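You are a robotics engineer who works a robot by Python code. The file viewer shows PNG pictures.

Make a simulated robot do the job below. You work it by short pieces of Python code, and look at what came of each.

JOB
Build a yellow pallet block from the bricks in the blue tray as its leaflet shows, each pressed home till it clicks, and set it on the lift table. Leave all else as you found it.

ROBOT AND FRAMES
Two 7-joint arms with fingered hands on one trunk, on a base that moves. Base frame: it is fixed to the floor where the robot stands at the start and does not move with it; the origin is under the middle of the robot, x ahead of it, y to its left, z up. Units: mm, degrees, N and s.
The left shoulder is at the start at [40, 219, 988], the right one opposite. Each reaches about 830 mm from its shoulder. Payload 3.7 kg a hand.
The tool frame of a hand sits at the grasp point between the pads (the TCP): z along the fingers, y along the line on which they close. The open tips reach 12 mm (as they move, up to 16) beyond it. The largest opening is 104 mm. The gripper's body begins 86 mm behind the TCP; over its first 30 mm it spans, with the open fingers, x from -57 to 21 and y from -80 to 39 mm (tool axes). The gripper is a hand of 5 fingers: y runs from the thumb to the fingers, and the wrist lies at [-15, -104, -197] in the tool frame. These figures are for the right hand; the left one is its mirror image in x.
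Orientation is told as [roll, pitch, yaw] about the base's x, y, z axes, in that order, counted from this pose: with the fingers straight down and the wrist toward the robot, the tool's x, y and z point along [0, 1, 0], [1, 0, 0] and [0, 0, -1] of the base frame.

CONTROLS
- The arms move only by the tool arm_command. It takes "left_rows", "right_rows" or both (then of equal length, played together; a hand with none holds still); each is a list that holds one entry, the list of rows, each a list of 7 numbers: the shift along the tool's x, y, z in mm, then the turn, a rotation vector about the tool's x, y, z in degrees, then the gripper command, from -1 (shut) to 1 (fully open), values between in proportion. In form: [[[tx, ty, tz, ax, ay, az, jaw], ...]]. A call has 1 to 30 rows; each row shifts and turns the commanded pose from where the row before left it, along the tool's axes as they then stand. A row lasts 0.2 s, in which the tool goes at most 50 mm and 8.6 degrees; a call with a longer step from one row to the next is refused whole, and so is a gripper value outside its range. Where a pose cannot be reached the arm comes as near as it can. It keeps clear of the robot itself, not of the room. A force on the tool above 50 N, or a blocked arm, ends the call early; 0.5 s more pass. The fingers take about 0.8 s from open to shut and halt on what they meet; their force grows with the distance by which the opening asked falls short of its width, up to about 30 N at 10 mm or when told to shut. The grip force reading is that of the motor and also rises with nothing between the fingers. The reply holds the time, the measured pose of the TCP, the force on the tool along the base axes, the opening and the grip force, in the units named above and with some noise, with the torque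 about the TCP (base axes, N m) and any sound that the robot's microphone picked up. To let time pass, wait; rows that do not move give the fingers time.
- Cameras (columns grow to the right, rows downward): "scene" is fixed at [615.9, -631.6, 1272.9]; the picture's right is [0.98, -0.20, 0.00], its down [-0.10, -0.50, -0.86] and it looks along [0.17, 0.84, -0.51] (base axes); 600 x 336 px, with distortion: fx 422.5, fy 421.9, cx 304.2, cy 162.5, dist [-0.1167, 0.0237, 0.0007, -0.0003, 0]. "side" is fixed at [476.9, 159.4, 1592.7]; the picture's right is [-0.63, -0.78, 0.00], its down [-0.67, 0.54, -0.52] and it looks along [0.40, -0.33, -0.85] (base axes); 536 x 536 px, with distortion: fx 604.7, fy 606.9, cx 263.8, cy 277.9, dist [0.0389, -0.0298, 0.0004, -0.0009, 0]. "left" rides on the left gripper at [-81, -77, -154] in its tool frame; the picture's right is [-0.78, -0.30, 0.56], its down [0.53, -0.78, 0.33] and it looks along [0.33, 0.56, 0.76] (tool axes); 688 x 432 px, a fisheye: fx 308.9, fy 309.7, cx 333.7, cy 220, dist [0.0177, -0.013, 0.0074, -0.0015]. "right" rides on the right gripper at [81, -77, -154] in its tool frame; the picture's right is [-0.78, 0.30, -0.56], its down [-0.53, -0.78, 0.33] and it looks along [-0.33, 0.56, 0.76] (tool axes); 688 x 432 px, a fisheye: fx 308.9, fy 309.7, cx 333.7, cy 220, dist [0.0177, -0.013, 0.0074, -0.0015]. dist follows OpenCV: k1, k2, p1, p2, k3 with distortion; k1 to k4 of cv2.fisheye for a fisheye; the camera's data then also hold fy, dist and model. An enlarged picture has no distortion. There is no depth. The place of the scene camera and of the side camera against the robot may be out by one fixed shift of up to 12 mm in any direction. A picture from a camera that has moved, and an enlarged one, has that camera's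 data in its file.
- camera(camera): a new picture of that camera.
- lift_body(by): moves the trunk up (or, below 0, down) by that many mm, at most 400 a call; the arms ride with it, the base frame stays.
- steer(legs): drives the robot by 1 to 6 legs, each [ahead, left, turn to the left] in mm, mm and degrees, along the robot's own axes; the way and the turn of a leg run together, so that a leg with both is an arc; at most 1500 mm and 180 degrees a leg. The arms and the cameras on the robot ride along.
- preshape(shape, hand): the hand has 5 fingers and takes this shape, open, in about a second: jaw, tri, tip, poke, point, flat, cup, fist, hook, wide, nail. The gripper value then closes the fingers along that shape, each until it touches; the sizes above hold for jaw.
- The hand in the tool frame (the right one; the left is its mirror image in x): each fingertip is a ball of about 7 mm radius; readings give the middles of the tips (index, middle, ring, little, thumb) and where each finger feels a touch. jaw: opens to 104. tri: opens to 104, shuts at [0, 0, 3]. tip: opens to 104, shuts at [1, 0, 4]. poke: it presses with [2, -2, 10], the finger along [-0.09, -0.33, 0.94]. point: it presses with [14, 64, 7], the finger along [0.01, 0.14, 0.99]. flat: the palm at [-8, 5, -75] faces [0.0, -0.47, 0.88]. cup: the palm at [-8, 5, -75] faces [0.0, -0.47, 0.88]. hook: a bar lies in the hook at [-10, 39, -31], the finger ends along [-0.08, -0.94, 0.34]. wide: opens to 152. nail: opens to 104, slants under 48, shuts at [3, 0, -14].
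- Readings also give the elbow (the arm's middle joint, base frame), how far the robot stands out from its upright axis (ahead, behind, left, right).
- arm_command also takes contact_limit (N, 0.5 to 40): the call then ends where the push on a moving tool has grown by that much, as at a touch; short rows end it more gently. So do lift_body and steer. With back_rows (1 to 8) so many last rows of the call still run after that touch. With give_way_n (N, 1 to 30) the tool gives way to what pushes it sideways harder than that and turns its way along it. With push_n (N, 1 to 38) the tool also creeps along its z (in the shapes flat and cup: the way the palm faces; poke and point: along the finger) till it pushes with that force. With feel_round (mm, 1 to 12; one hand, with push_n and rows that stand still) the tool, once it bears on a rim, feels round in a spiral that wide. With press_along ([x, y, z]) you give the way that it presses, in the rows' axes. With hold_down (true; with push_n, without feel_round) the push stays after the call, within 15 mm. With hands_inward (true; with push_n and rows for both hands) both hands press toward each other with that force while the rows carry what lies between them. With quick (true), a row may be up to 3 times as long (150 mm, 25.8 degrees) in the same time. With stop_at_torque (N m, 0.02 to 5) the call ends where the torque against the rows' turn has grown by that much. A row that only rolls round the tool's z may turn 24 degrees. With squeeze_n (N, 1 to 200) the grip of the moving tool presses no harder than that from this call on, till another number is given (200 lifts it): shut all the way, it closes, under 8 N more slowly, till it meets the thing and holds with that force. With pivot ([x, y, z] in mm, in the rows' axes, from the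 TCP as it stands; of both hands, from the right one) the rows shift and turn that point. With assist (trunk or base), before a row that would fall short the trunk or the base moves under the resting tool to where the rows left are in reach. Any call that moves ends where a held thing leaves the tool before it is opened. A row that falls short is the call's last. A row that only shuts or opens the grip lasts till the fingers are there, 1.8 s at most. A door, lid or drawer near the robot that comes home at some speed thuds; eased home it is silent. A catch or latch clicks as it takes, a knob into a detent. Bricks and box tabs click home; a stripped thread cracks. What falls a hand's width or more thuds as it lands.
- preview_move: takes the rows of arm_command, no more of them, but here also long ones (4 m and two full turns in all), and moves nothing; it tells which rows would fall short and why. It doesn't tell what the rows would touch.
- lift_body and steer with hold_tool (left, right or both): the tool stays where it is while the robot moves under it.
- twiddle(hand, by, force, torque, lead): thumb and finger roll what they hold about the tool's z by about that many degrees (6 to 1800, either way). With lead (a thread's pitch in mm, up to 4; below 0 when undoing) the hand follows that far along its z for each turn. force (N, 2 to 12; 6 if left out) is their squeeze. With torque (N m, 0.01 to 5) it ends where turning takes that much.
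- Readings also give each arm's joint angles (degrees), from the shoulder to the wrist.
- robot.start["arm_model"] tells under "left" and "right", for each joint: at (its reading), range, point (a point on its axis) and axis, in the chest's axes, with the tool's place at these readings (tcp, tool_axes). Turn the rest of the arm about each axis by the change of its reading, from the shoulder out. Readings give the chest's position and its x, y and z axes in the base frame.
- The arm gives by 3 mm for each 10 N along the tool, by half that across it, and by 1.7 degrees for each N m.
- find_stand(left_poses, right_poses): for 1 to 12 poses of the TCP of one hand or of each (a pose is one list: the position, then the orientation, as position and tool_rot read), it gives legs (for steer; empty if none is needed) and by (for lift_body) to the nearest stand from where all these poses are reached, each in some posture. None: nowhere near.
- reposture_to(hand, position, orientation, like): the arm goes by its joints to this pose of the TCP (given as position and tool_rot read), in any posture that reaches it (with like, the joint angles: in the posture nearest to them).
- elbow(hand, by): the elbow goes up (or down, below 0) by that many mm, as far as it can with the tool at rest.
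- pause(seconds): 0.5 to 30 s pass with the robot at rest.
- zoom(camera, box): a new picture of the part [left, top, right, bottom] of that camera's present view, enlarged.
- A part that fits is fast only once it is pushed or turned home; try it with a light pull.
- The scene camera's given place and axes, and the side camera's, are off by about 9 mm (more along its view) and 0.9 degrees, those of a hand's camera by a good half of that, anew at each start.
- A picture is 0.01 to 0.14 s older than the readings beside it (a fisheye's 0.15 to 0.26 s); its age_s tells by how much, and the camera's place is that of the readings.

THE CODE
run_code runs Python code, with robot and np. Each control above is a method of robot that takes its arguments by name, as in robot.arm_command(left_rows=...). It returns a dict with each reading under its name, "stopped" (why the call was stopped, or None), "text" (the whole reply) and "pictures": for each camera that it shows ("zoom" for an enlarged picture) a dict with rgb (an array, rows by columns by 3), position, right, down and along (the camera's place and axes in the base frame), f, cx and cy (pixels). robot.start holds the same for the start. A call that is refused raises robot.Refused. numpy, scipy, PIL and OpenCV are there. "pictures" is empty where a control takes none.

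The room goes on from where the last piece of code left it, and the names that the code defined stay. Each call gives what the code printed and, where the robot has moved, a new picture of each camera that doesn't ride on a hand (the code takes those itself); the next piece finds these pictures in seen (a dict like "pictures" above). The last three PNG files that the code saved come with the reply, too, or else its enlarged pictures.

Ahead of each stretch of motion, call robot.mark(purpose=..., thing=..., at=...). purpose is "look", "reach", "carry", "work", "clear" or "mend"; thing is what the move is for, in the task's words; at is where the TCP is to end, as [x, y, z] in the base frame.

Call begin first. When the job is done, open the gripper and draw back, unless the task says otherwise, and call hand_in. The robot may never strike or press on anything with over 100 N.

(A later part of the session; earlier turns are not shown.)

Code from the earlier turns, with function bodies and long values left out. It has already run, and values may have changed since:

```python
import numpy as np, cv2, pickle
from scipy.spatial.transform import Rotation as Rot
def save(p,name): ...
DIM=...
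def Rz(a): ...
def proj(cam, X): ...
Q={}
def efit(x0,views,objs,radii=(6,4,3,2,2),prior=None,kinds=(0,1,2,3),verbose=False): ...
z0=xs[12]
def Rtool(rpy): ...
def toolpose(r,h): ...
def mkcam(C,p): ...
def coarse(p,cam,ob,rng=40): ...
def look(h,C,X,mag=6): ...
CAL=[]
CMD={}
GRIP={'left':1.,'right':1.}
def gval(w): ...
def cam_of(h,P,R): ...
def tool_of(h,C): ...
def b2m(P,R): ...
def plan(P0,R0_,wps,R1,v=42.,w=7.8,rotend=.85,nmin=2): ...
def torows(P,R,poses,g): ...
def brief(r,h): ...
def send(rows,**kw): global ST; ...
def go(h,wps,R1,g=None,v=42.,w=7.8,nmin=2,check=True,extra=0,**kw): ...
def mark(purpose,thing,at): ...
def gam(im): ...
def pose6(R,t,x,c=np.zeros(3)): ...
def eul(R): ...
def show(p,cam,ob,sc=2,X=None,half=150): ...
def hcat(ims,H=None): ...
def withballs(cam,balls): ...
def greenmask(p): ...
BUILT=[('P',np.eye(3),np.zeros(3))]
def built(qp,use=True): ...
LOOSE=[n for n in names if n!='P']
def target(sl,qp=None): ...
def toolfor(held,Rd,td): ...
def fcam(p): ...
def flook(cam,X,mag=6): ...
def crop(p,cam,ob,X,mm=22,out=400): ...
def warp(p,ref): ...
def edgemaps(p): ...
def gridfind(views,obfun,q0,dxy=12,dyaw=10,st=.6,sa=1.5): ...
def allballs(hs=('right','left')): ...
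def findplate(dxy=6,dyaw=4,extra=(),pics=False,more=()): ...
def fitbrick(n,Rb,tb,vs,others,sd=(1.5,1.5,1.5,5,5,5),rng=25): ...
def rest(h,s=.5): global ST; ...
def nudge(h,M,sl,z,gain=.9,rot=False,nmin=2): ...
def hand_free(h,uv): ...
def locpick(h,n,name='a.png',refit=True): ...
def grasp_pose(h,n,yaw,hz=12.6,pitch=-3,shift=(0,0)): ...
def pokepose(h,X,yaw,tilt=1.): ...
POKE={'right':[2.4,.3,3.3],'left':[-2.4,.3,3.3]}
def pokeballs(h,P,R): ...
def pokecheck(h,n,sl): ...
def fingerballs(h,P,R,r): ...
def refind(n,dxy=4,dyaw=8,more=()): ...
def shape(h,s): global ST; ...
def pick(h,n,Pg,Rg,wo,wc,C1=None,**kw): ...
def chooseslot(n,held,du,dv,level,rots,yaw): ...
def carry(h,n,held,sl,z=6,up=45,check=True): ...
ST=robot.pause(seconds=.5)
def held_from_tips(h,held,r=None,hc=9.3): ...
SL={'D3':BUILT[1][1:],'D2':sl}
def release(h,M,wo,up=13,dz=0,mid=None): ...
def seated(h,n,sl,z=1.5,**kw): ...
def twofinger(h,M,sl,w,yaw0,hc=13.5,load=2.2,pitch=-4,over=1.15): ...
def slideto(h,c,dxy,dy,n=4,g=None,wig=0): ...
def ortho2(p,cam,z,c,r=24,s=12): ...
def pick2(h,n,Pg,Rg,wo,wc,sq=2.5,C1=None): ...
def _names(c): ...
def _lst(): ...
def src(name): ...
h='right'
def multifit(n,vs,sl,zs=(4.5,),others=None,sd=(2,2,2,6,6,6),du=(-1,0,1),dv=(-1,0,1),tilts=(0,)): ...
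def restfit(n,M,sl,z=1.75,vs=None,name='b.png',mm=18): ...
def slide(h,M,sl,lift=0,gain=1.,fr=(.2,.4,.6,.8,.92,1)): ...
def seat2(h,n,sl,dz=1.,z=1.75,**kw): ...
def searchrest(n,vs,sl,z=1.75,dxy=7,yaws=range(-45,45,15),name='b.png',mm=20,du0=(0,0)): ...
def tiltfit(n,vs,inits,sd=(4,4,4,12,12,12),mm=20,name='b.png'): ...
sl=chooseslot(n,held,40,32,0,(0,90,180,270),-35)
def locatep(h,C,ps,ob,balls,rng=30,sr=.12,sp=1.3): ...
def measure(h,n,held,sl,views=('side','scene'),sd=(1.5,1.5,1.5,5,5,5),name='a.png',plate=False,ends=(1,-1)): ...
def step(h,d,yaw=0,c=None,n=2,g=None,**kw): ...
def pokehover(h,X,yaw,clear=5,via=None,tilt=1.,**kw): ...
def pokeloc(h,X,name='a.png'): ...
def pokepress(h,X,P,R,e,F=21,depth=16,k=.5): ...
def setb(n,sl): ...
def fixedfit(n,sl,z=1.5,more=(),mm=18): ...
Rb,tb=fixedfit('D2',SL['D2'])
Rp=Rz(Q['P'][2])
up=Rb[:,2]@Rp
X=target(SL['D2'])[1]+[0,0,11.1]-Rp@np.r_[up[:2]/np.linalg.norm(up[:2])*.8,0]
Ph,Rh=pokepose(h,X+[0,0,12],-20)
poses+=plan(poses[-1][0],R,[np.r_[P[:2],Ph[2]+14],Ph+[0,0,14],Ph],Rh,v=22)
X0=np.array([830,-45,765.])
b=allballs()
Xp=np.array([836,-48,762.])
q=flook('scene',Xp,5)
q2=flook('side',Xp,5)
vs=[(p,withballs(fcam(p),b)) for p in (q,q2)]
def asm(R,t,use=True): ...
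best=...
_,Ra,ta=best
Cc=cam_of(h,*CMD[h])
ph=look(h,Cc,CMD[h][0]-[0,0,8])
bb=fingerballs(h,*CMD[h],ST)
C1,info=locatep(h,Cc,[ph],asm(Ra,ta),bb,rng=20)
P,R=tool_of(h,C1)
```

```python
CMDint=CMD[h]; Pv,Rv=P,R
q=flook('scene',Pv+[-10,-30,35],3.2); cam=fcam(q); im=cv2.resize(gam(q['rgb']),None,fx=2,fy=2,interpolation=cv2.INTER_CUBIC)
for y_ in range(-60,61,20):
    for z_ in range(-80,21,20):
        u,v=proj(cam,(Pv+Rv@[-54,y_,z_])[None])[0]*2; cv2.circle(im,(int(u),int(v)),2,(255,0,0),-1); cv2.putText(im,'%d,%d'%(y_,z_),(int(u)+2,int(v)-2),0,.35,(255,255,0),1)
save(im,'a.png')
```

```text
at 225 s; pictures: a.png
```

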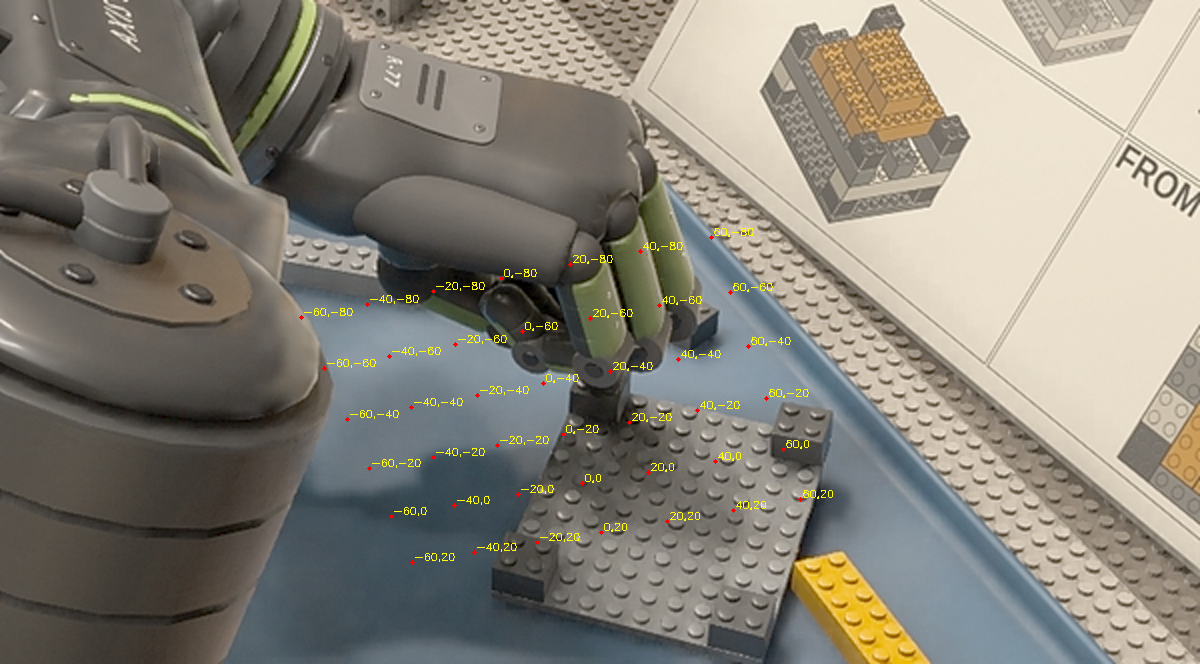

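```python
tip=np.array([1.3,1.4,3.]); Xd=np.array([783.7,41.1,z0+23.])
Rt=Rtool([0,0,-22.5]); Pt=Xd-Rt@tip
mark('mend','base plate caught on the fingertip',Pt)
P,R=CMD[h]; r=go(h,[Pt],Rt,1.,v=16,w=4,contact_limit=None) if False else go(h,[Pt],Rt,1.,v=16,w=4)
rest(h)
def platefit(guesses,mag=5,X=None,name='a.png'):
    b=allballs(); X=guesses[0][1] if X is None else X; q=flook('scene',X+[0,0,4],mag); q2=flook('side',X+[0,0,4],mag)
    for p in (q,q2): greenmask(p)
    vs=[(p,withballs(fcam(p),b)) for p in (q,q2)]; best=None
    for R_,t_ in guesses:
        x,info=efit(np.zeros(6),[(p,lambda x,c=c:c) for p,c in vs],lambda x,k:asm(*pose6(R_,t_,x)),radii=(14,12,10,8,6,5,4,3,2.5),prior=lambda x:x/10)
        sc=(abs(info['f'])<.7).sum()
        if best is None or sc>best[0]: best=(sc,*pose6(R_,t_,x),info['inl'])
    _,Ra,ta,inl=best; print(best[0],round(inl,2),ta-[0,0,z0],eul(Ra),'corners',np.array([(Ra@[a,b_,0]+ta)[2]-z0 for a in (-48,48) for b_ in (-40,40)]))
    save(hcat([show(q,vs[0][1],asm(Ra,ta),1.5),cv2.resize(show(q2,vs[1][1],asm(Ra,ta),1),(498,498))]),name); return Ra,ta
def hangguess(tipw,yaws,lifts):
    out=[]
    for yw_ in yaws:
        for lift in lifts:
            Rp_=Rz(yw_); R_=Rot.from_rotvec(Rp_@np.array([.3,-.95,0])*np.arcsin(lift/100)).as_matrix()@Rp_
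            out.append((R_,np.r_[tipw[:2],z0+lift+12.8]-R_@[40,32,12.8]))
    return out
Ra,ta=platefit(hangguess(Xd,(52,56,60,64),(0,5)))
```

```text
right t 226.8 stop None pos [781.82  40.54 782.96] rot [-0.1, 0.0, -22.6] F [0.4, -0.5, 0.6] w 0.0 gf 0.0 tips [2.3, -0.3, 2.8] [6.2, -2.9, -41.0] elb [622.9, -227.0, 977.7]
    ["right joints allow a turn about the tool's z of: [90.0, -180.0]"]
674 0.47 [791.61  -9.82   3.5 ] [ 2.55 -4.93 60.45] corners [-2.41  1.14  5.85  9.4 ]
at 227 s; pictures: scene, side, a.png
```

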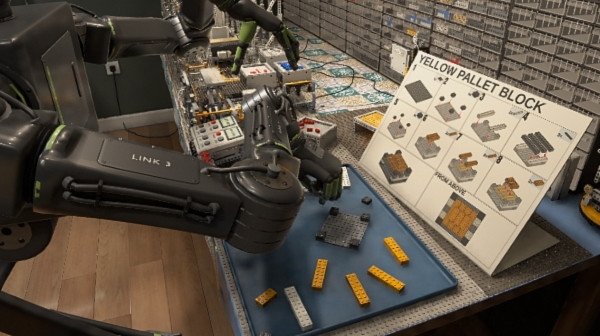

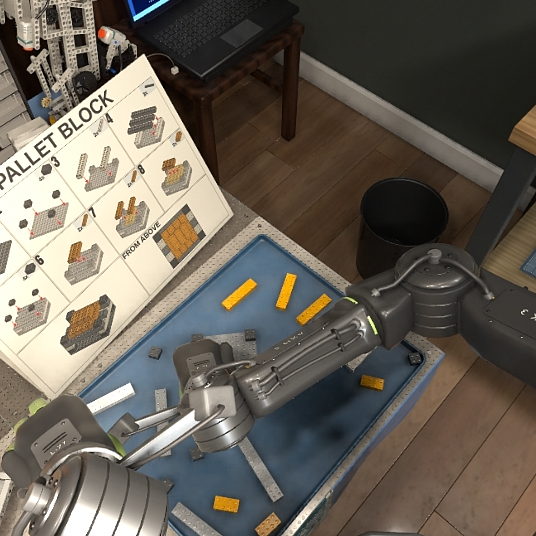

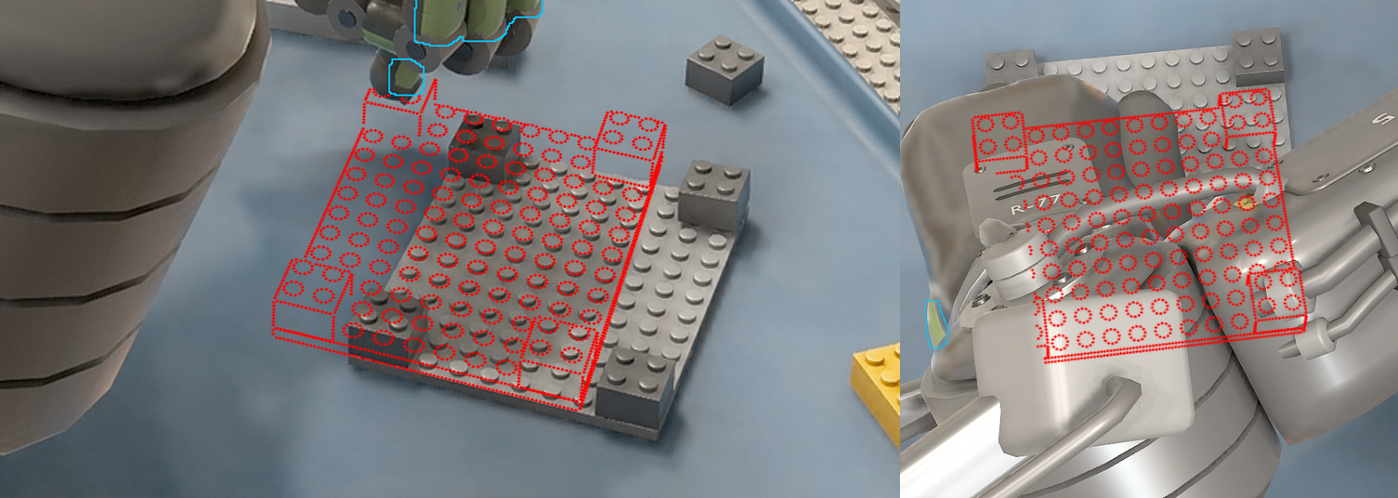

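```python
Q['P']=np.array([812.,-26.,57.]); findplate(10,6,pics=False); findplate(1.5,1.5,pics=True)
refind('Y8a',8,10)
Rb,tb=fixedfit('D1',SL['D1'],0)
Rb,tb=fixedfit('D2',SL['D2'])
```

```text
plate [809.25 -26.02  57.62] moved [-2.75 -0.02  0.62] inl 0.73 2802
plate [809.28 -26.01  57.61] moved [ 0.03  0.01 -0.02] inl 0.73 2803
Y8a [ 882.37 -108.22   97.02] moved [ 3.   -0.24 -3.18] 0.89 823
D1 off [-0.89 -0.28  0.55] rot [-0.31  0.98  0.49] 0.8 [(21, 54), (110, 119)]
D2 off [-0.02 -0.11  1.71] rot [-3.45  1.9   0.18] 0.86 [(68, 154), (140, 146)]
at 227 s; pictures: b.png
```

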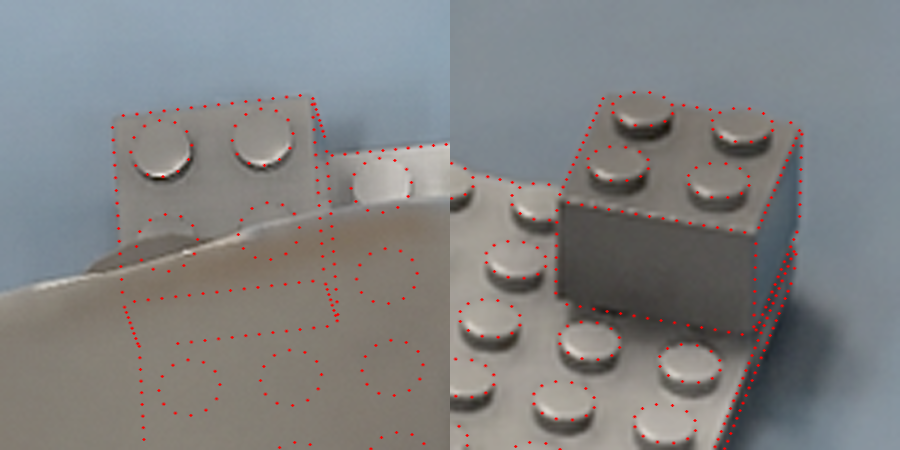

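```python
Rp=Rz(Q['P'][2]); up=Rb[:,2]@Rp; X=target(SL['D2'])[1]+[0,0,11.2]-Rp@np.r_[up[:2]/np.linalg.norm(up[:2])*.8,0]
mark('work','dark 2x2 brick (second foot)',pokepose(h,X+[0,0,6],-30,1.55)[0])
pokehover(h,X,-30,via=800,tilt=1.55,v=24)
P,R,e=pokeloc(h,X); print(ST['right_fingertips'][0])
```

```text
right t 229.1 stop None pos [855.17 -12.7  785.03] rot [9.2, -29.6, -32.5] F [0.4, -0.6, -0.6] w 0.0 gf 0.1 tips [2.3, -0.3, 2.8] [6.2, -2.9, -41.0] elb [626.5, -238.8, 974.5]
    ["right joints allow a turn about the tool's z of: [70.0, -120.0]"]
tip rel. point [-0.68  0.35 12.18] err [-0.65 -0.4   0.18] read-vis [ 0.58 -0.49 -0.04] 0.77 1218
[2.3, -0.3, 2.8]
at 230 s; pictures: scene, side, a.png
```

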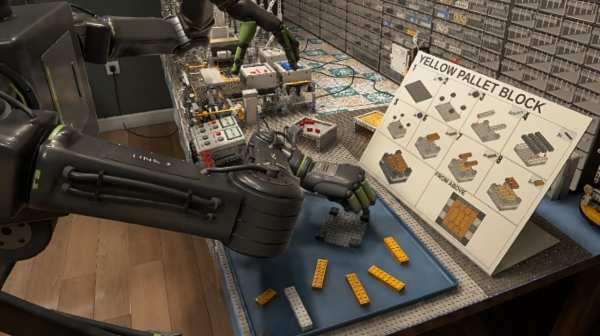

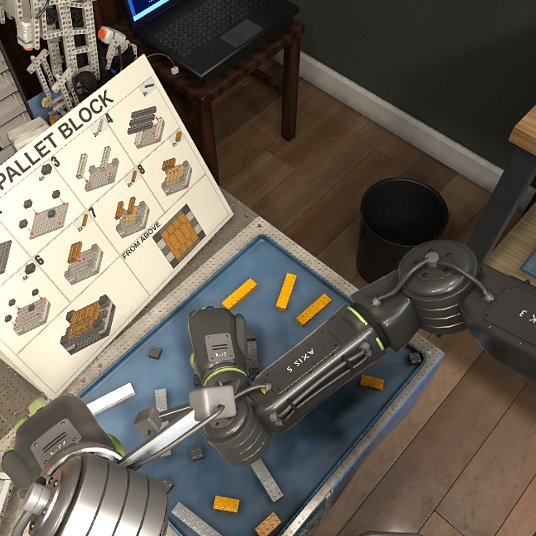

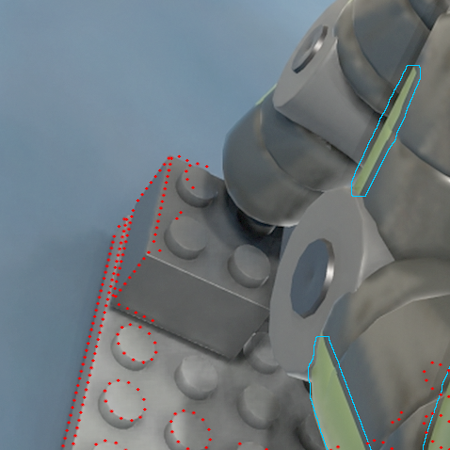

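```python
r,P1=pokepress(h,X,P,R,e,F=21,depth=12)
```

```text
right t 231.7 stop None pos [857.47 -12.11 772.63] rot [9.5, -29.9, -32.7] F [-0.8, -1.1, 9.5] w 0.0 gf 0.1 tips [2.3, -0.3, 2.8] [6.2, -2.9, -41.0] elb [619.4, -231.8, 967.5]
    ["right joints allow a turn about the tool's z of: [90.0, -120.0]"]
 [0.05, 0.03, 0.08]
at 232 s; pictures: scene, side
```

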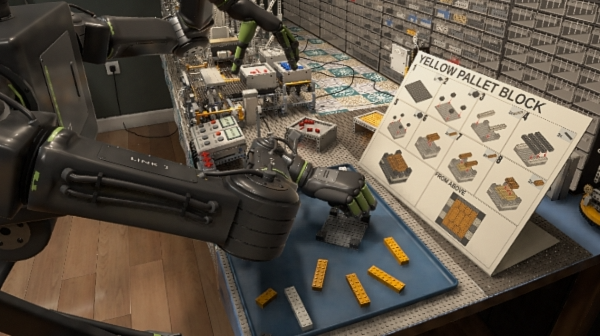

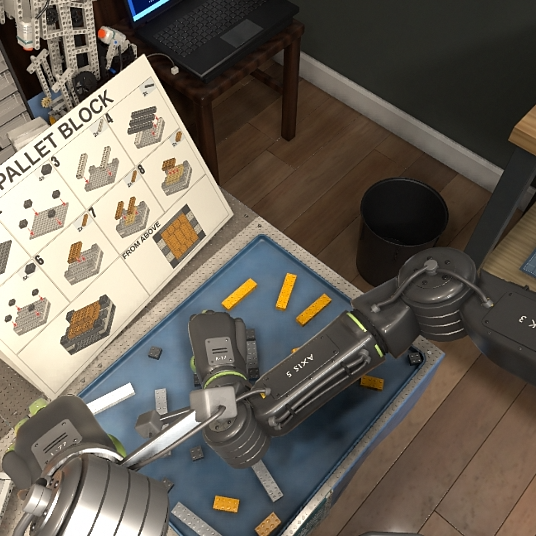

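```python
def underlook(h,n,sl,z=.7,mm=18):
    cmd=CMD[h]; Pr,Rr=b2m(*toolpose(ST,h)); CMD[h]=(Pr,Rr); keep=list(BUILT); BUILT[:]=[b for b in BUILT if b[0]!=n]
    Rd,td=target(sl); findplate(1.5,1.5,extra=[(n,Rd,td,False)]); Rd,td=target(sl)
    M=measure(h,n,(Rr.T@Rd,(td+[0,0,z]-Pr)@Rr),sl,sd=(1,1,1.5,3,3,3)); CMD[h]=cmd; BUILT[:]=keep
    save(hcat([crop(p,cf(0),[],td+[0,0,5],mm if max(DIM[n])<=4 else 50,450) for p,cf in M['allv']]),'b.png'); return M
M=underlook(h,'D2',SL['D2'])
```

```text
plate [809.55 -26.06  57.5 ] moved [ 0.27 -0.05 -0.11] inl 0.81 2458
tool [856.42 -11.71 773.77] [  9.5  -29.9  -32.53] err [-1.05  0.4   1.14] read-vis [ 1.05 -0.4  -1.14] inl 0.77 977 [0.1  0.05 0.09]
brick off (u,v,z) [-0.04 -0.07  0.87] rot [5.65 0.44 0.08] (plate axes) inl 0.86 [('right', 37, 45), ('scene', 69, 71)] sd [0.05 0.05 0.07 0.46 0.5  0.35] slip [ 1.52 -0.69 -0.99  2.62  4.98 -0.07]
   tips in brick [array([ 0.42,  0.04, 11.17]), array([28.04,  3.66, 45.3 ])] F None
at 232 s; pictures: a.png, b.png
```

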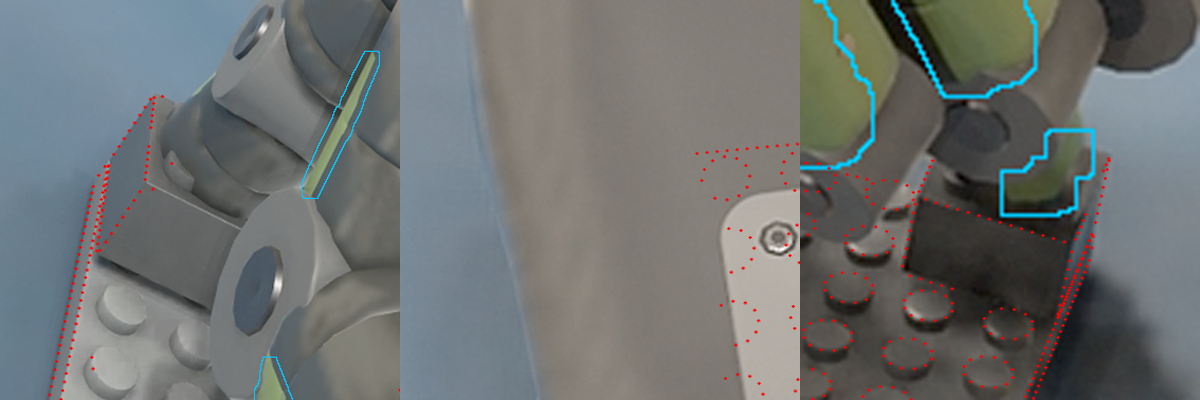

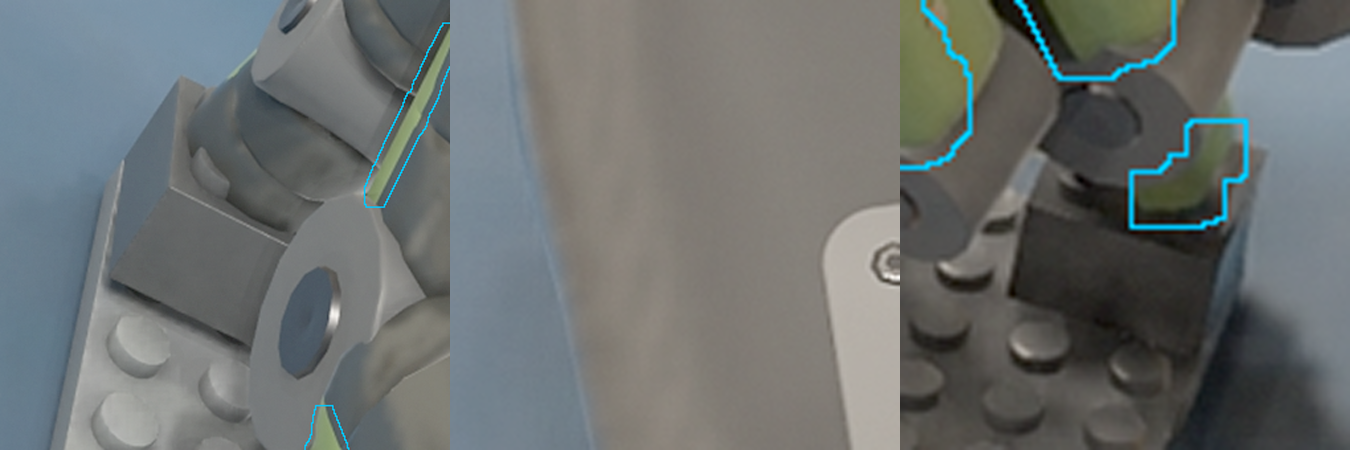

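```python
P,R=CMD[h]; Rp=Rz(Q['P'][2])
poses=[(P+Rp@[0,a,-z],R) for a,z in ((1,.5),(2,1.5),(2.5,3),(2.5,4.5))]
r=send({h:torows(P,R,poses,1.)},contact_limit=14); CMD[h]=poses[-1]
```

```text
right t 232.7 stop None pos [853.87 -10.31 770.73] rot [9.4, -30.2, -32.7] F [-2.7, 0.9, 17.1] w 0.0 gf 0.0 tips [2.2, 2.5, 3.9] [6.2, -2.9, -41.0] elb [618.8, -232.3, 966.4]
    ['right_touch: [[2.0, 2.1, 3.3], -, -, -, -]', "right joints allow a turn about the tool's z of: [90.0, -120.0]", 'heard: click']
at 233 s; pictures: scene, side
```

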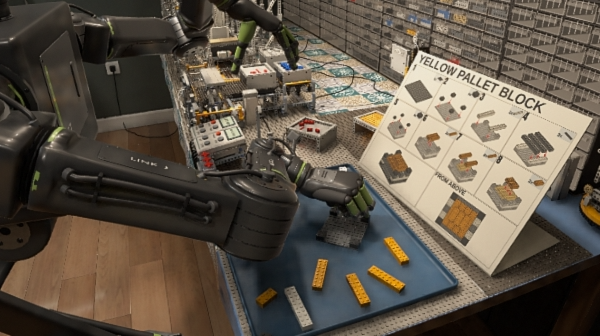

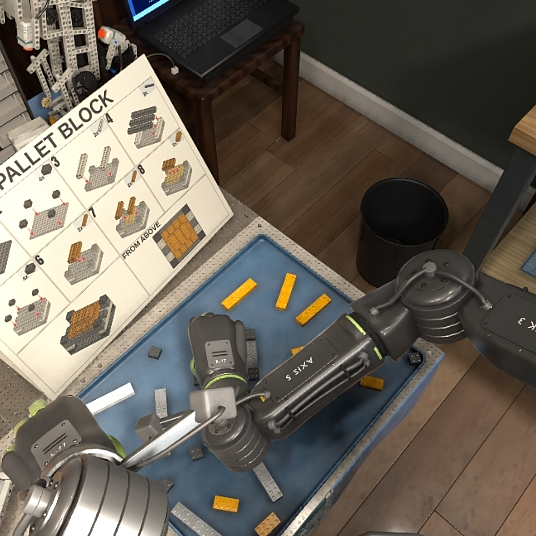

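```python
setb('D2',SL['D2'])
def pokeup(h,zt,yaw,tilt=.5):
    P,R=CMD[h]; tip=P+R@POKE[h]; Pr,Rr=b2m(*toolpose(ST,h)); tr=Pr+Rr@POKE[h]
    poses=[(P+[0,0,(tr[2]-tip[2])*s],R) for s in (.55,1.1)]
    Pt,Rt=pokepose(h,np.r_[tip[:2],zt],yaw,tilt); poses+=plan(poses[-1][0],R,[Pt],Rt,v=9,w=7)
    r=send({h:torows(P,R,poses,1.)}); CMD[h]=poses[-1]
mark('clear','dark 2x2 brick (second foot)',CMD[h][0]+[0,0,35])
pokeup(h,z0+12.8+22,-30)
findplate(3,3,pics=True)
```

```text
right t 234.4 stop None pos [856.16 -11.2  793.33] rot [2.4, -9.6, -30.3] F [-0.1, -0.5, -0.2] w 0.0 gf 0.0 tips [2.5, -1.7, 1.8] [6.2, -2.9, -41.0] elb [631.4, -250.0, 992.1]
    ["right joints allow a turn about the tool's z of: [80.0, -90.0]"]
plate [807.74 -25.38  60.19] moved [-1.82  0.67  2.69] inl 0.46 1461
at 234 s; pictures: scene, side, b.png
```

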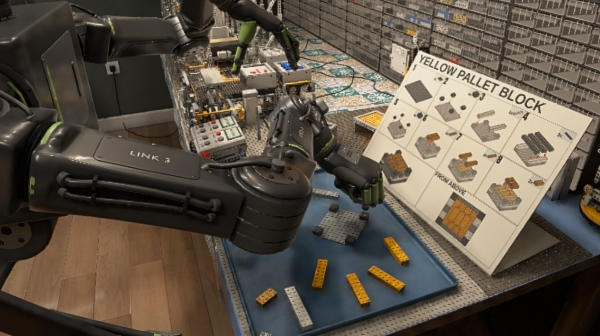

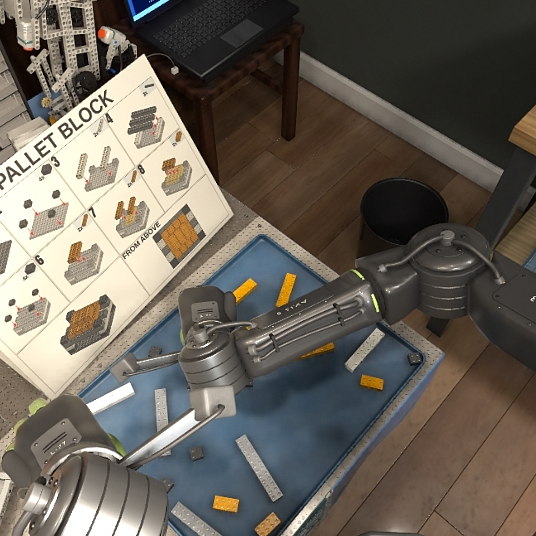

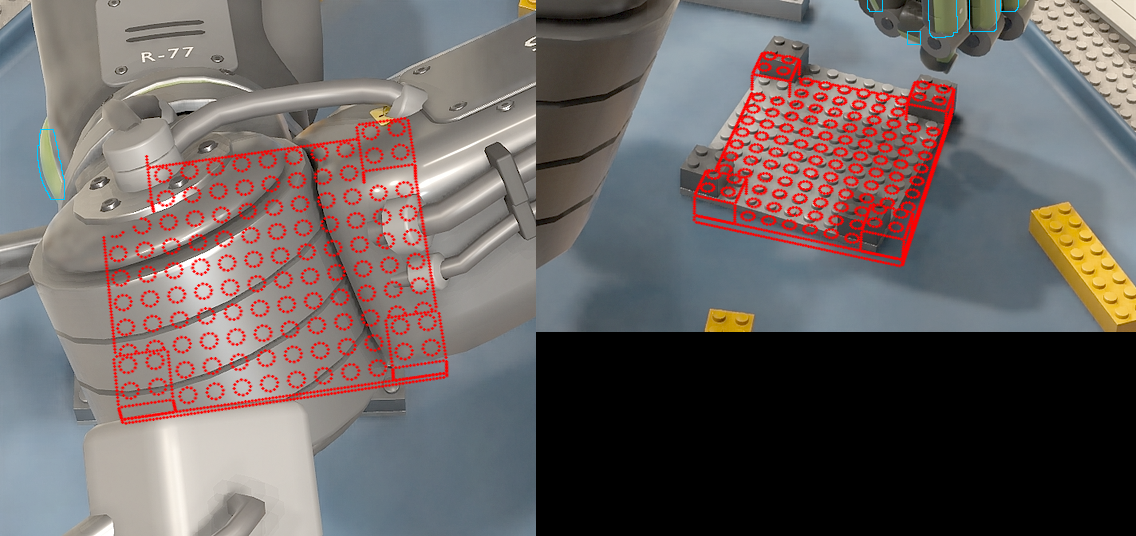

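```python
Q['P']=np.array([805.,-13.,51.]); findplate(9,6); findplate(1.5,1.5,pics=True)
refind('W1')
```

```text
plate [807.94 -15.7   53.37] moved [ 2.94 -2.7   2.37] inl 0.8 2274
plate [807.95 -15.61  53.37] moved [0.   0.09 0.  ] inl 0.79 2241
W1 [ 688.48 -198.09   99.75] moved [ 0.99  1.64 -0.02] 0.92 941
at 234 s; pictures: b.png
```

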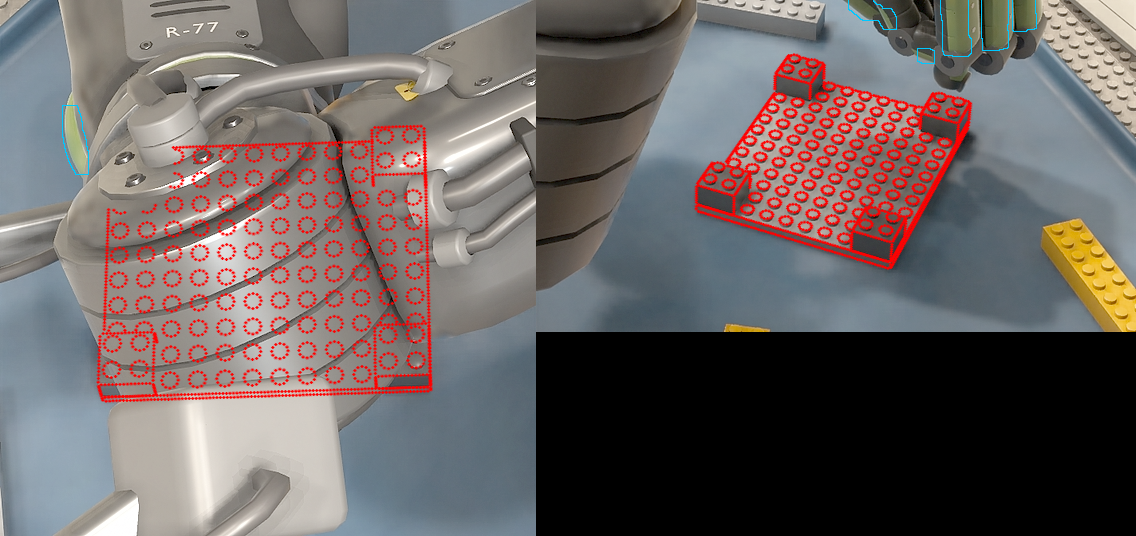

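```python
n='W1'; yw=Q[n][2]-90
Pg,Rg=grasp_pose(h,n,yw,hz=11.4,pitch=-2,shift=(0,2))
mark('reach','white 2x10 brick',Pg)
P=CMD[h][0]; r=go(h,[P+[-5,-5,30],Pg+[10,10,62],Pg+[0,0,40]],Rg,1.)
shape(h,'tri')
r=go(h,[Pg+[0,0,12]],Rg,gval(28),v=8); rest(h); print(ST['right_fingertips'])
refind(n,2,2)
C1=locpick(h,n)
```

```text
right t 236.6 stop None pos [ 689.81 -197.33  809.13] rot [0.1, -1.9, 9.5] F [1.0, 0.0, -0.2] w 0.0 gf 0.1 tips [3.5, 0.0, 3.2] [6.2, -2.9, -41.0] elb [483.0, -510.1, 1048.5]
    ["right joints allow a turn about the tool's z of: [90.0, -240.0]"]
right t 237.5 stop None pos [ 689.91 -197.63  809.13] rot [0.1, -1.8, 9.4] F [-0.1, -0.5, 0.0] w 95.5 gf 0.0 tips [7.1, 56.5, 4.7] [1.4, -57.6, 2.1] elb [483.0, -510.1, 1048.5]
right t 240.0 stop None pos [ 686.12 -199.05  779.13] rot [0.1, -1.8, 9.4] F [0.0, 0.5, 0.5] w 27.6 gf 0.1 tips [9.7, 21.0, 4.6] [0.2, -21.7, 2.5] elb [482.3, -508.7, 1033.7]
    ["right joints allow a turn about the tool's z of: [90.0, -240.0]"]
[[9.7, 21.0, 4.6], [-8.8, 22.2, 3.9], [-25.2, -7.3, -54.9], [-36.2, -7.8, -62.3], [0.2, -21.7, 2.5]]
W1 [ 688.53 -198.12   99.72] moved [ 0.05 -0.03 -0.03] 0.86 782
tool [ 687.52 -198.3   779.57] [ 0.09 -1.8   9.55] err [-0.51 -2.16 -0.16] inl 0.96 ['P', 'Y8d'] [ -9 -12] reading-vision [-1.39 -0.85 -0.34]
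at 241 s; pictures: scene, side, a.png
```

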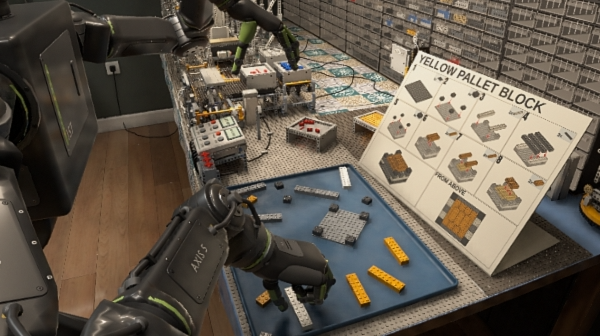

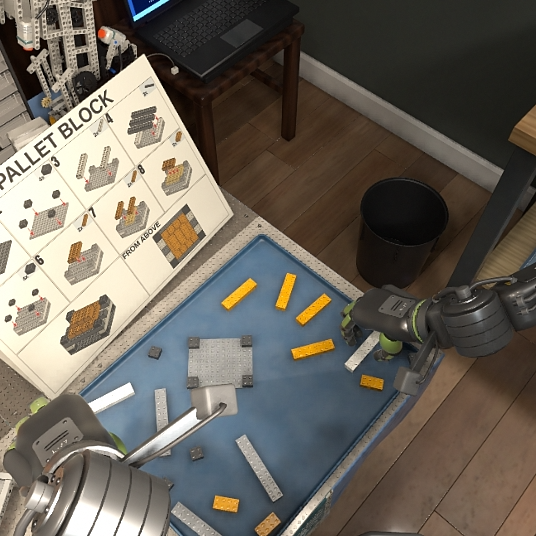

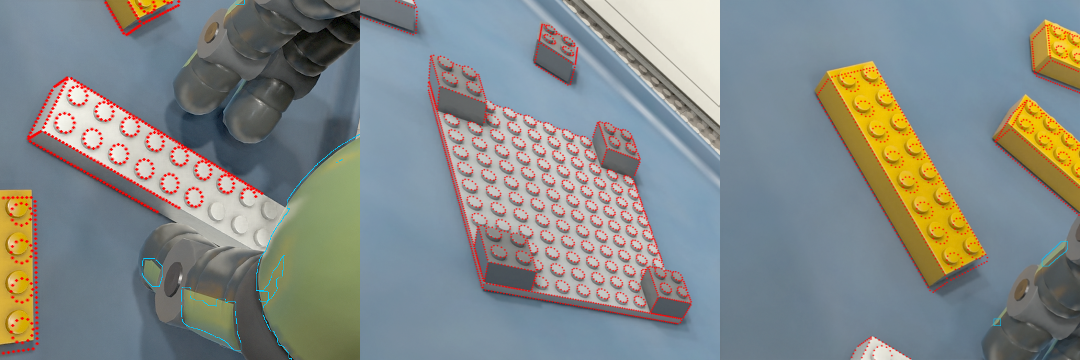

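```python
Pg,Rg=grasp_pose(h,n,yw,hz=11.2,pitch=-2,shift=(0,0))
r=pick2(h,n,Pg,Rg,27,8,sq=6,C1=C1); rest(h); brief(ST,h); print(ST['right_fingertips'])
```

```text
right t 243.2 stop None pos [ 687.83 -196.85  769.73] rot [0.0, -2.1, 10.0] F [-0.4, 0.6, 5.4] w 11.5 gf 6.1 tips [9.0, 9.4, 3.9] [-0.5, -11.9, 2.7] elb [481.1, -505.7, 1026.7]
    ['left_mean force: [-0.22, -0.04, -0.12]', 'right_mean force: [-0.87, -0.34, 4.96]', 'right_touch: [[9.4, 6.4, 2.4], [-9.1, 6.5, 3.6], -, -, [2.7, -13.2, 7.2]]', "right joints allow a turn about the tool's z of: [90.0, -50.0]"]
right t 243.7 stop None pos [ 687.83 -196.85  769.73] rot [0.0, -2.1, 10.0] F [-0.3, -0.4, 4.7] w 11.5 gf 5.4 tips [9.0, 9.4, 3.9] [-0.5, -11.9, 2.7] elb [481.1, -505.7, 1026.7]
    ['left_mean force: [0.13, -0.08, 0.06]', 'right_mean force: [-0.94, -0.78, 4.34]', 'right_touch: [[8.5, 5.9, 3.9], [-9.5, 5.5, 3.3], -, -, [2.0, -13.0, 6.4]]']
[[9.0, 9.4, 3.9], [-8.3, 11.2, 3.0], [-25.2, -6.4, -65.0], [-37.4, -5.4, -70.0], [-0.5, -11.9, 2.7]]
at 244 s; pictures: scene, side
```

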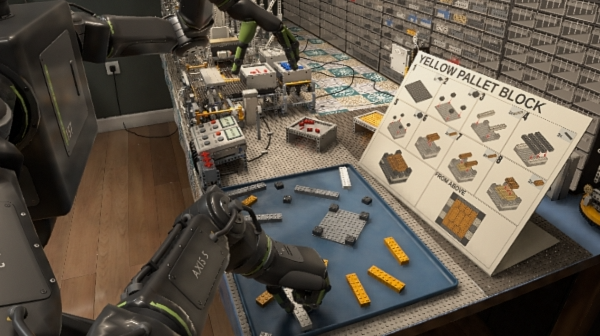

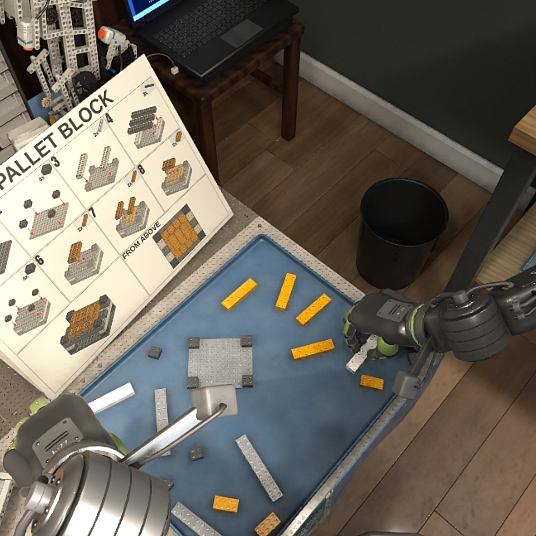

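```python
def gripfit(h,n,guess=None,sd=(2,2,1.5,6,6,4),name='a.png'):
    """pose of a just gripped brick; hand located by reading + surroundings"""
    Pr,Rr=b2m(*toolpose(ST,h)); C=cam_of(h,Pr,Rr); Rb,tb=(Rz(Q[n][2]),np.r_[Q[n][:2],z0]) if guess is None else guess
    L=max(DIM[n]); b=fingerballs(h,Pr,Rr,ST)
    pf=[flook(c,tb+[0,0,5]) for c in ('side','scene')]; ph=look(h,C,tb+[0,0,8],6 if L<=4 else 4.5)
    for p in pf+[ph]: greenmask(p)
    cen=np.array([0,0,4.8]); s,_=coarse(ph,withballs(mkcam(C,ph),b),[(n,Rb,tb,True)],14)
    dep=(tb-C[0])@C[1][2]; x0=np.r_[np.zeros(6),-(s[0]*C[1][0]+s[1]*C[1][1])*dep/ph['f']*.6]
    Cx=lambda x:(C[0]+x[6:9],C[1])
    vs=[(ph,lambda x:withballs(mkcam(Cx(x),ph),b))]+[(p,lambda x,p=p:withballs(fcam(p),b)) for p in pf]
    x,info=efit(x0,vs,lambda x,k:[(n,*pose6(Rb,tb,x[:6],cen),True)],radii=(10,8,6,5,4,3,3,2.5),prior=lambda x:x/np.r_[sd,.8,.8,.8])
    Rn,tn=pose6(Rb,tb,x[:6],cen); P=Pr+x[6:9]
    print('brick moved',x[:6],'hand',x[6:],round(info['inl'],2),[m[2:] for m in info['n']])
    print('   tips in brick',[(P+Rr@np.array(ST[h+'_fingertips'][k])-tn)@Rn for k in ((0,1,4) if ST[h+'_shape']!='tip' else (0,4))])
    save(hcat([crop(p,cf(x),[(n,Rn,tn,True)],tn+[0,0,6],max(22,L*4+8),450) for p,cf in vs]),name)
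    return Rr.T@Rn,(tn-P)@Rr
held=gripfit(h,n)
```

```text
brick moved [-1.79 -0.3   0.17 -0.06 -0.58  1.53] hand [ 0.11 -0.38 -0.4 ] 0.84 [(247, 273), (295, 401), (258, 347)]
   tips in brick [array([  9.71, -11.17,   9.2 ]), array([ -7.62, -12.58,  10.11]), array([ 0.66, 10.35,  9.8 ])]
at 244 s; pictures: a.png
```

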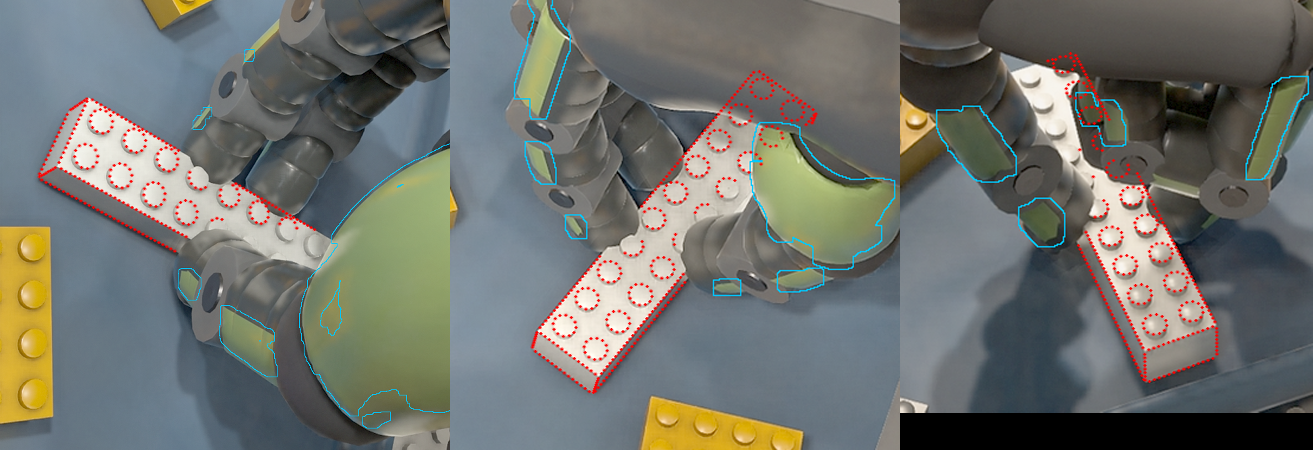

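```python
P,R=CMD[h]; r=send({h:torows(P,R,[(P-[0,0,2],R),(P-[0,0,4],R)],GRIP[h])}); CMD[h]=(P-[0,0,4],R); rest(h); brief(ST,h)
held=gripfit(h,n)
```

```text
right t 244.4 stop None pos [ 685.93 -196.75  768.43] rot [0.1, -2.2, 10.1] F [-2.2, -1.6, 9.8] w 11.4 gf 5.9 tips [9.0, 9.4, 3.9] [0.2, -11.0, 2.1] elb [483.6, -506.5, 1033.4]
    ['right_touch: [[8.1, 8.2, 3.9], [-9.0, 8.0, 3.0], -, -, [1.6, -12.3, 8.9]]', "right joints allow a turn about the tool's z of: [90.0, -50.0]"]
right t 244.9 stop None pos [ 685.83 -196.75  768.33] rot [0.1, -2.2, 10.1] F [-2.2, -1.1, 9.8] w 11.2 gf 6.0 tips [9.0, 9.4, 3.9] [0.2, -11.0, 2.1] elb [483.6, -506.5, 1033.4]
    ['left_mean force: [-0.11, 0.11, -0.13]', 'right_mean force: [-1.43, -0.77, 9.98]', 'right_touch: [[7.8, 8.1, 5.0], [-9.4, 8.2, 3.3], -, -, [2.2, -12.2, 7.9]]']
brick moved [-0.95  0.4   0.08 -0.13  0.45  3.4 ] hand [-2.3  -1.08 -0.57] 0.81 [(84, 274), (289, 443), (279, 360)]
   tips in brick [array([ 9.3 , -6.  ,  7.89]), array([-8.07, -6.86,  8.83]), array([ 1.57, 14.89,  8.71])]
at 245 s; pictures: scene, side, a.png
```

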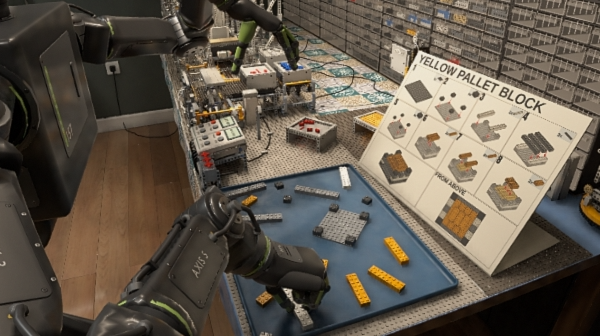

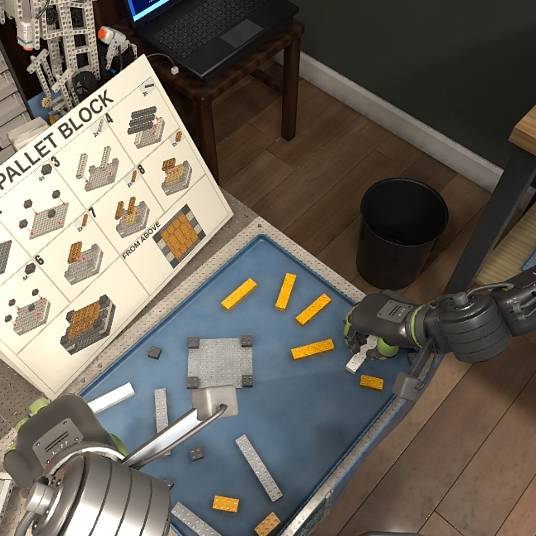

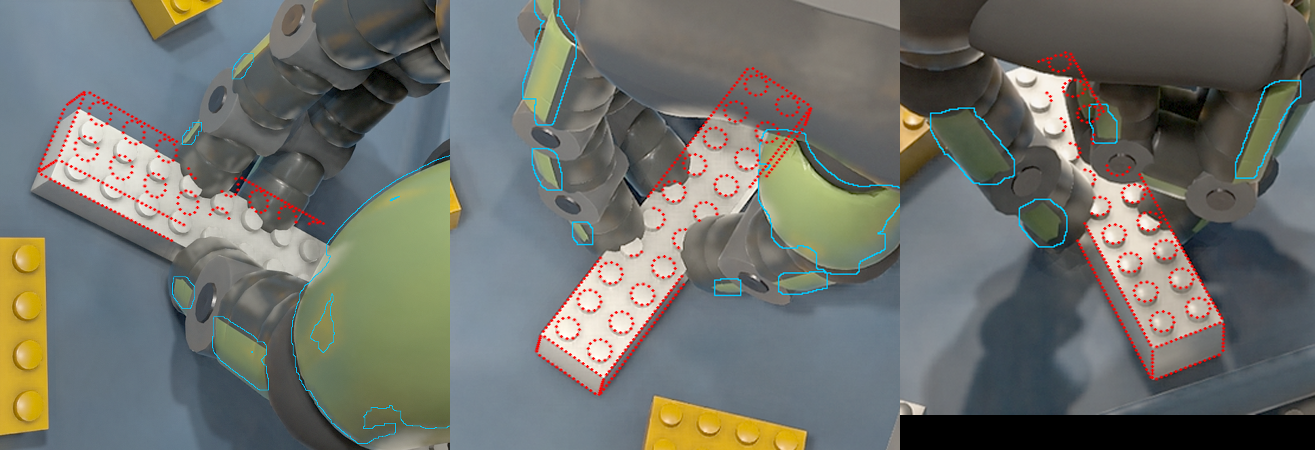

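```python
Pr,Rr=b2m(*toolpose(ST,h)); Rb=Rz(Q[n][2]+3.4); tb=np.r_[Q[n][:2]+[-.95,.4],z0]; P=Pr+[1.3,.3,-.4]
held=(Rr.T@Rb,(tb-P)@Rr); print(held[1]); LOOSE.remove(n)
sl=chooseslot(n,held,-40,0,1,(90,270),Q['P'][2])
def carry2(h,n,held,sl,z=6,up=40,lift=8,check=True):
    Rd,td=target(sl); Pt,Rt=toolfor(held,Rd,td+[0,0,z]); P,R=CMD[h]; Pr=b2m(*toolpose(ST,h))[0]
    P1=np.r_[P[:2],Pr[2]+2]; P2=P1+[0,0,lift]; top=max(P2[2],Pt[2])+up-lift
    poses=[(P1,R),(P2,R)]+plan(P2,R,[np.r_[P[:2],top],np.r_[Pt[:2]*.85+P[:2]*.15,top+4],np.r_[Pt[:2],top-10],Pt],Rt)
    rows=torows(P,R,poses,GRIP[h])
    if check:
        pv=robot.preview_move(**{h+'_rows':[rows]})['text']
        if not pv.startswith('every row'): print(pv); raise RuntimeError('preview')
    r=send({h:rows}); CMD[h]=poses[-1] if not r['stopped'] else b2m(*toolpose(r,h)); rest(h); return r
mark('carry','white 2x10 brick',toolfor(held,target(sl)[0],target(sl)[1])[0])
r=carry2(h,n,held,sl,z=6.5)
M=measure(h,n,held,sl,sd=(2,2,2,5,5,5),plate=(2,2))
```

```text
[-1.34 -0.23 11.6 ]
right t 247.3 stop None pos [782.49 -44.26 787.2 ] rot [0.1, -2.2, 50.4] F [0.2, -0.6, 0.2] w 10.9 gf 5.7 tips [9.0, 9.4, 3.9] [0.2, -11.0, 2.1] elb [593.1, -404.2, 1040.5]
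    ['right_touch: [[8.7, 6.7, 3.2], [-9.2, 8.3, 3.1], -, -, [0.2, -8.4, 2.5]]', "right joints allow a turn about the tool's z of: [160.0, -170.0]"]
plate [808.19 -15.5   53.33] moved [ 0.24  0.11 -0.04] inl 0.75 2301
tool [782.08 -44.42 786.93] [ 0.15 -2.14 50.33] err [-0.84  2.62 -0.3 ] read-vis [0.31 0.06 0.38] inl 0.75 1384 [0.1  0.1  0.14]
brick off (u,v,z) [0.98 2.83 5.94] rot [-0.21  0.26  0.41] (plate axes) inl 0.78 [('right', 234, 274), ('right', 77, 274), ('side', 260, 396), ('scene', 223, 375)] sd [0.03 0.02 0.04 0.13 0.1  0.05] slip [-0.61  0.02 -0.25 -0.32 -0.13  0.43]
   tips in brick [array([  9.4 , -10.83,   9.44]), array([ 1.66, 10.69,  9.3 ])] F [-0.15, 0.18, -0.06]
at 248 s; pictures: scene, side, a.png
```

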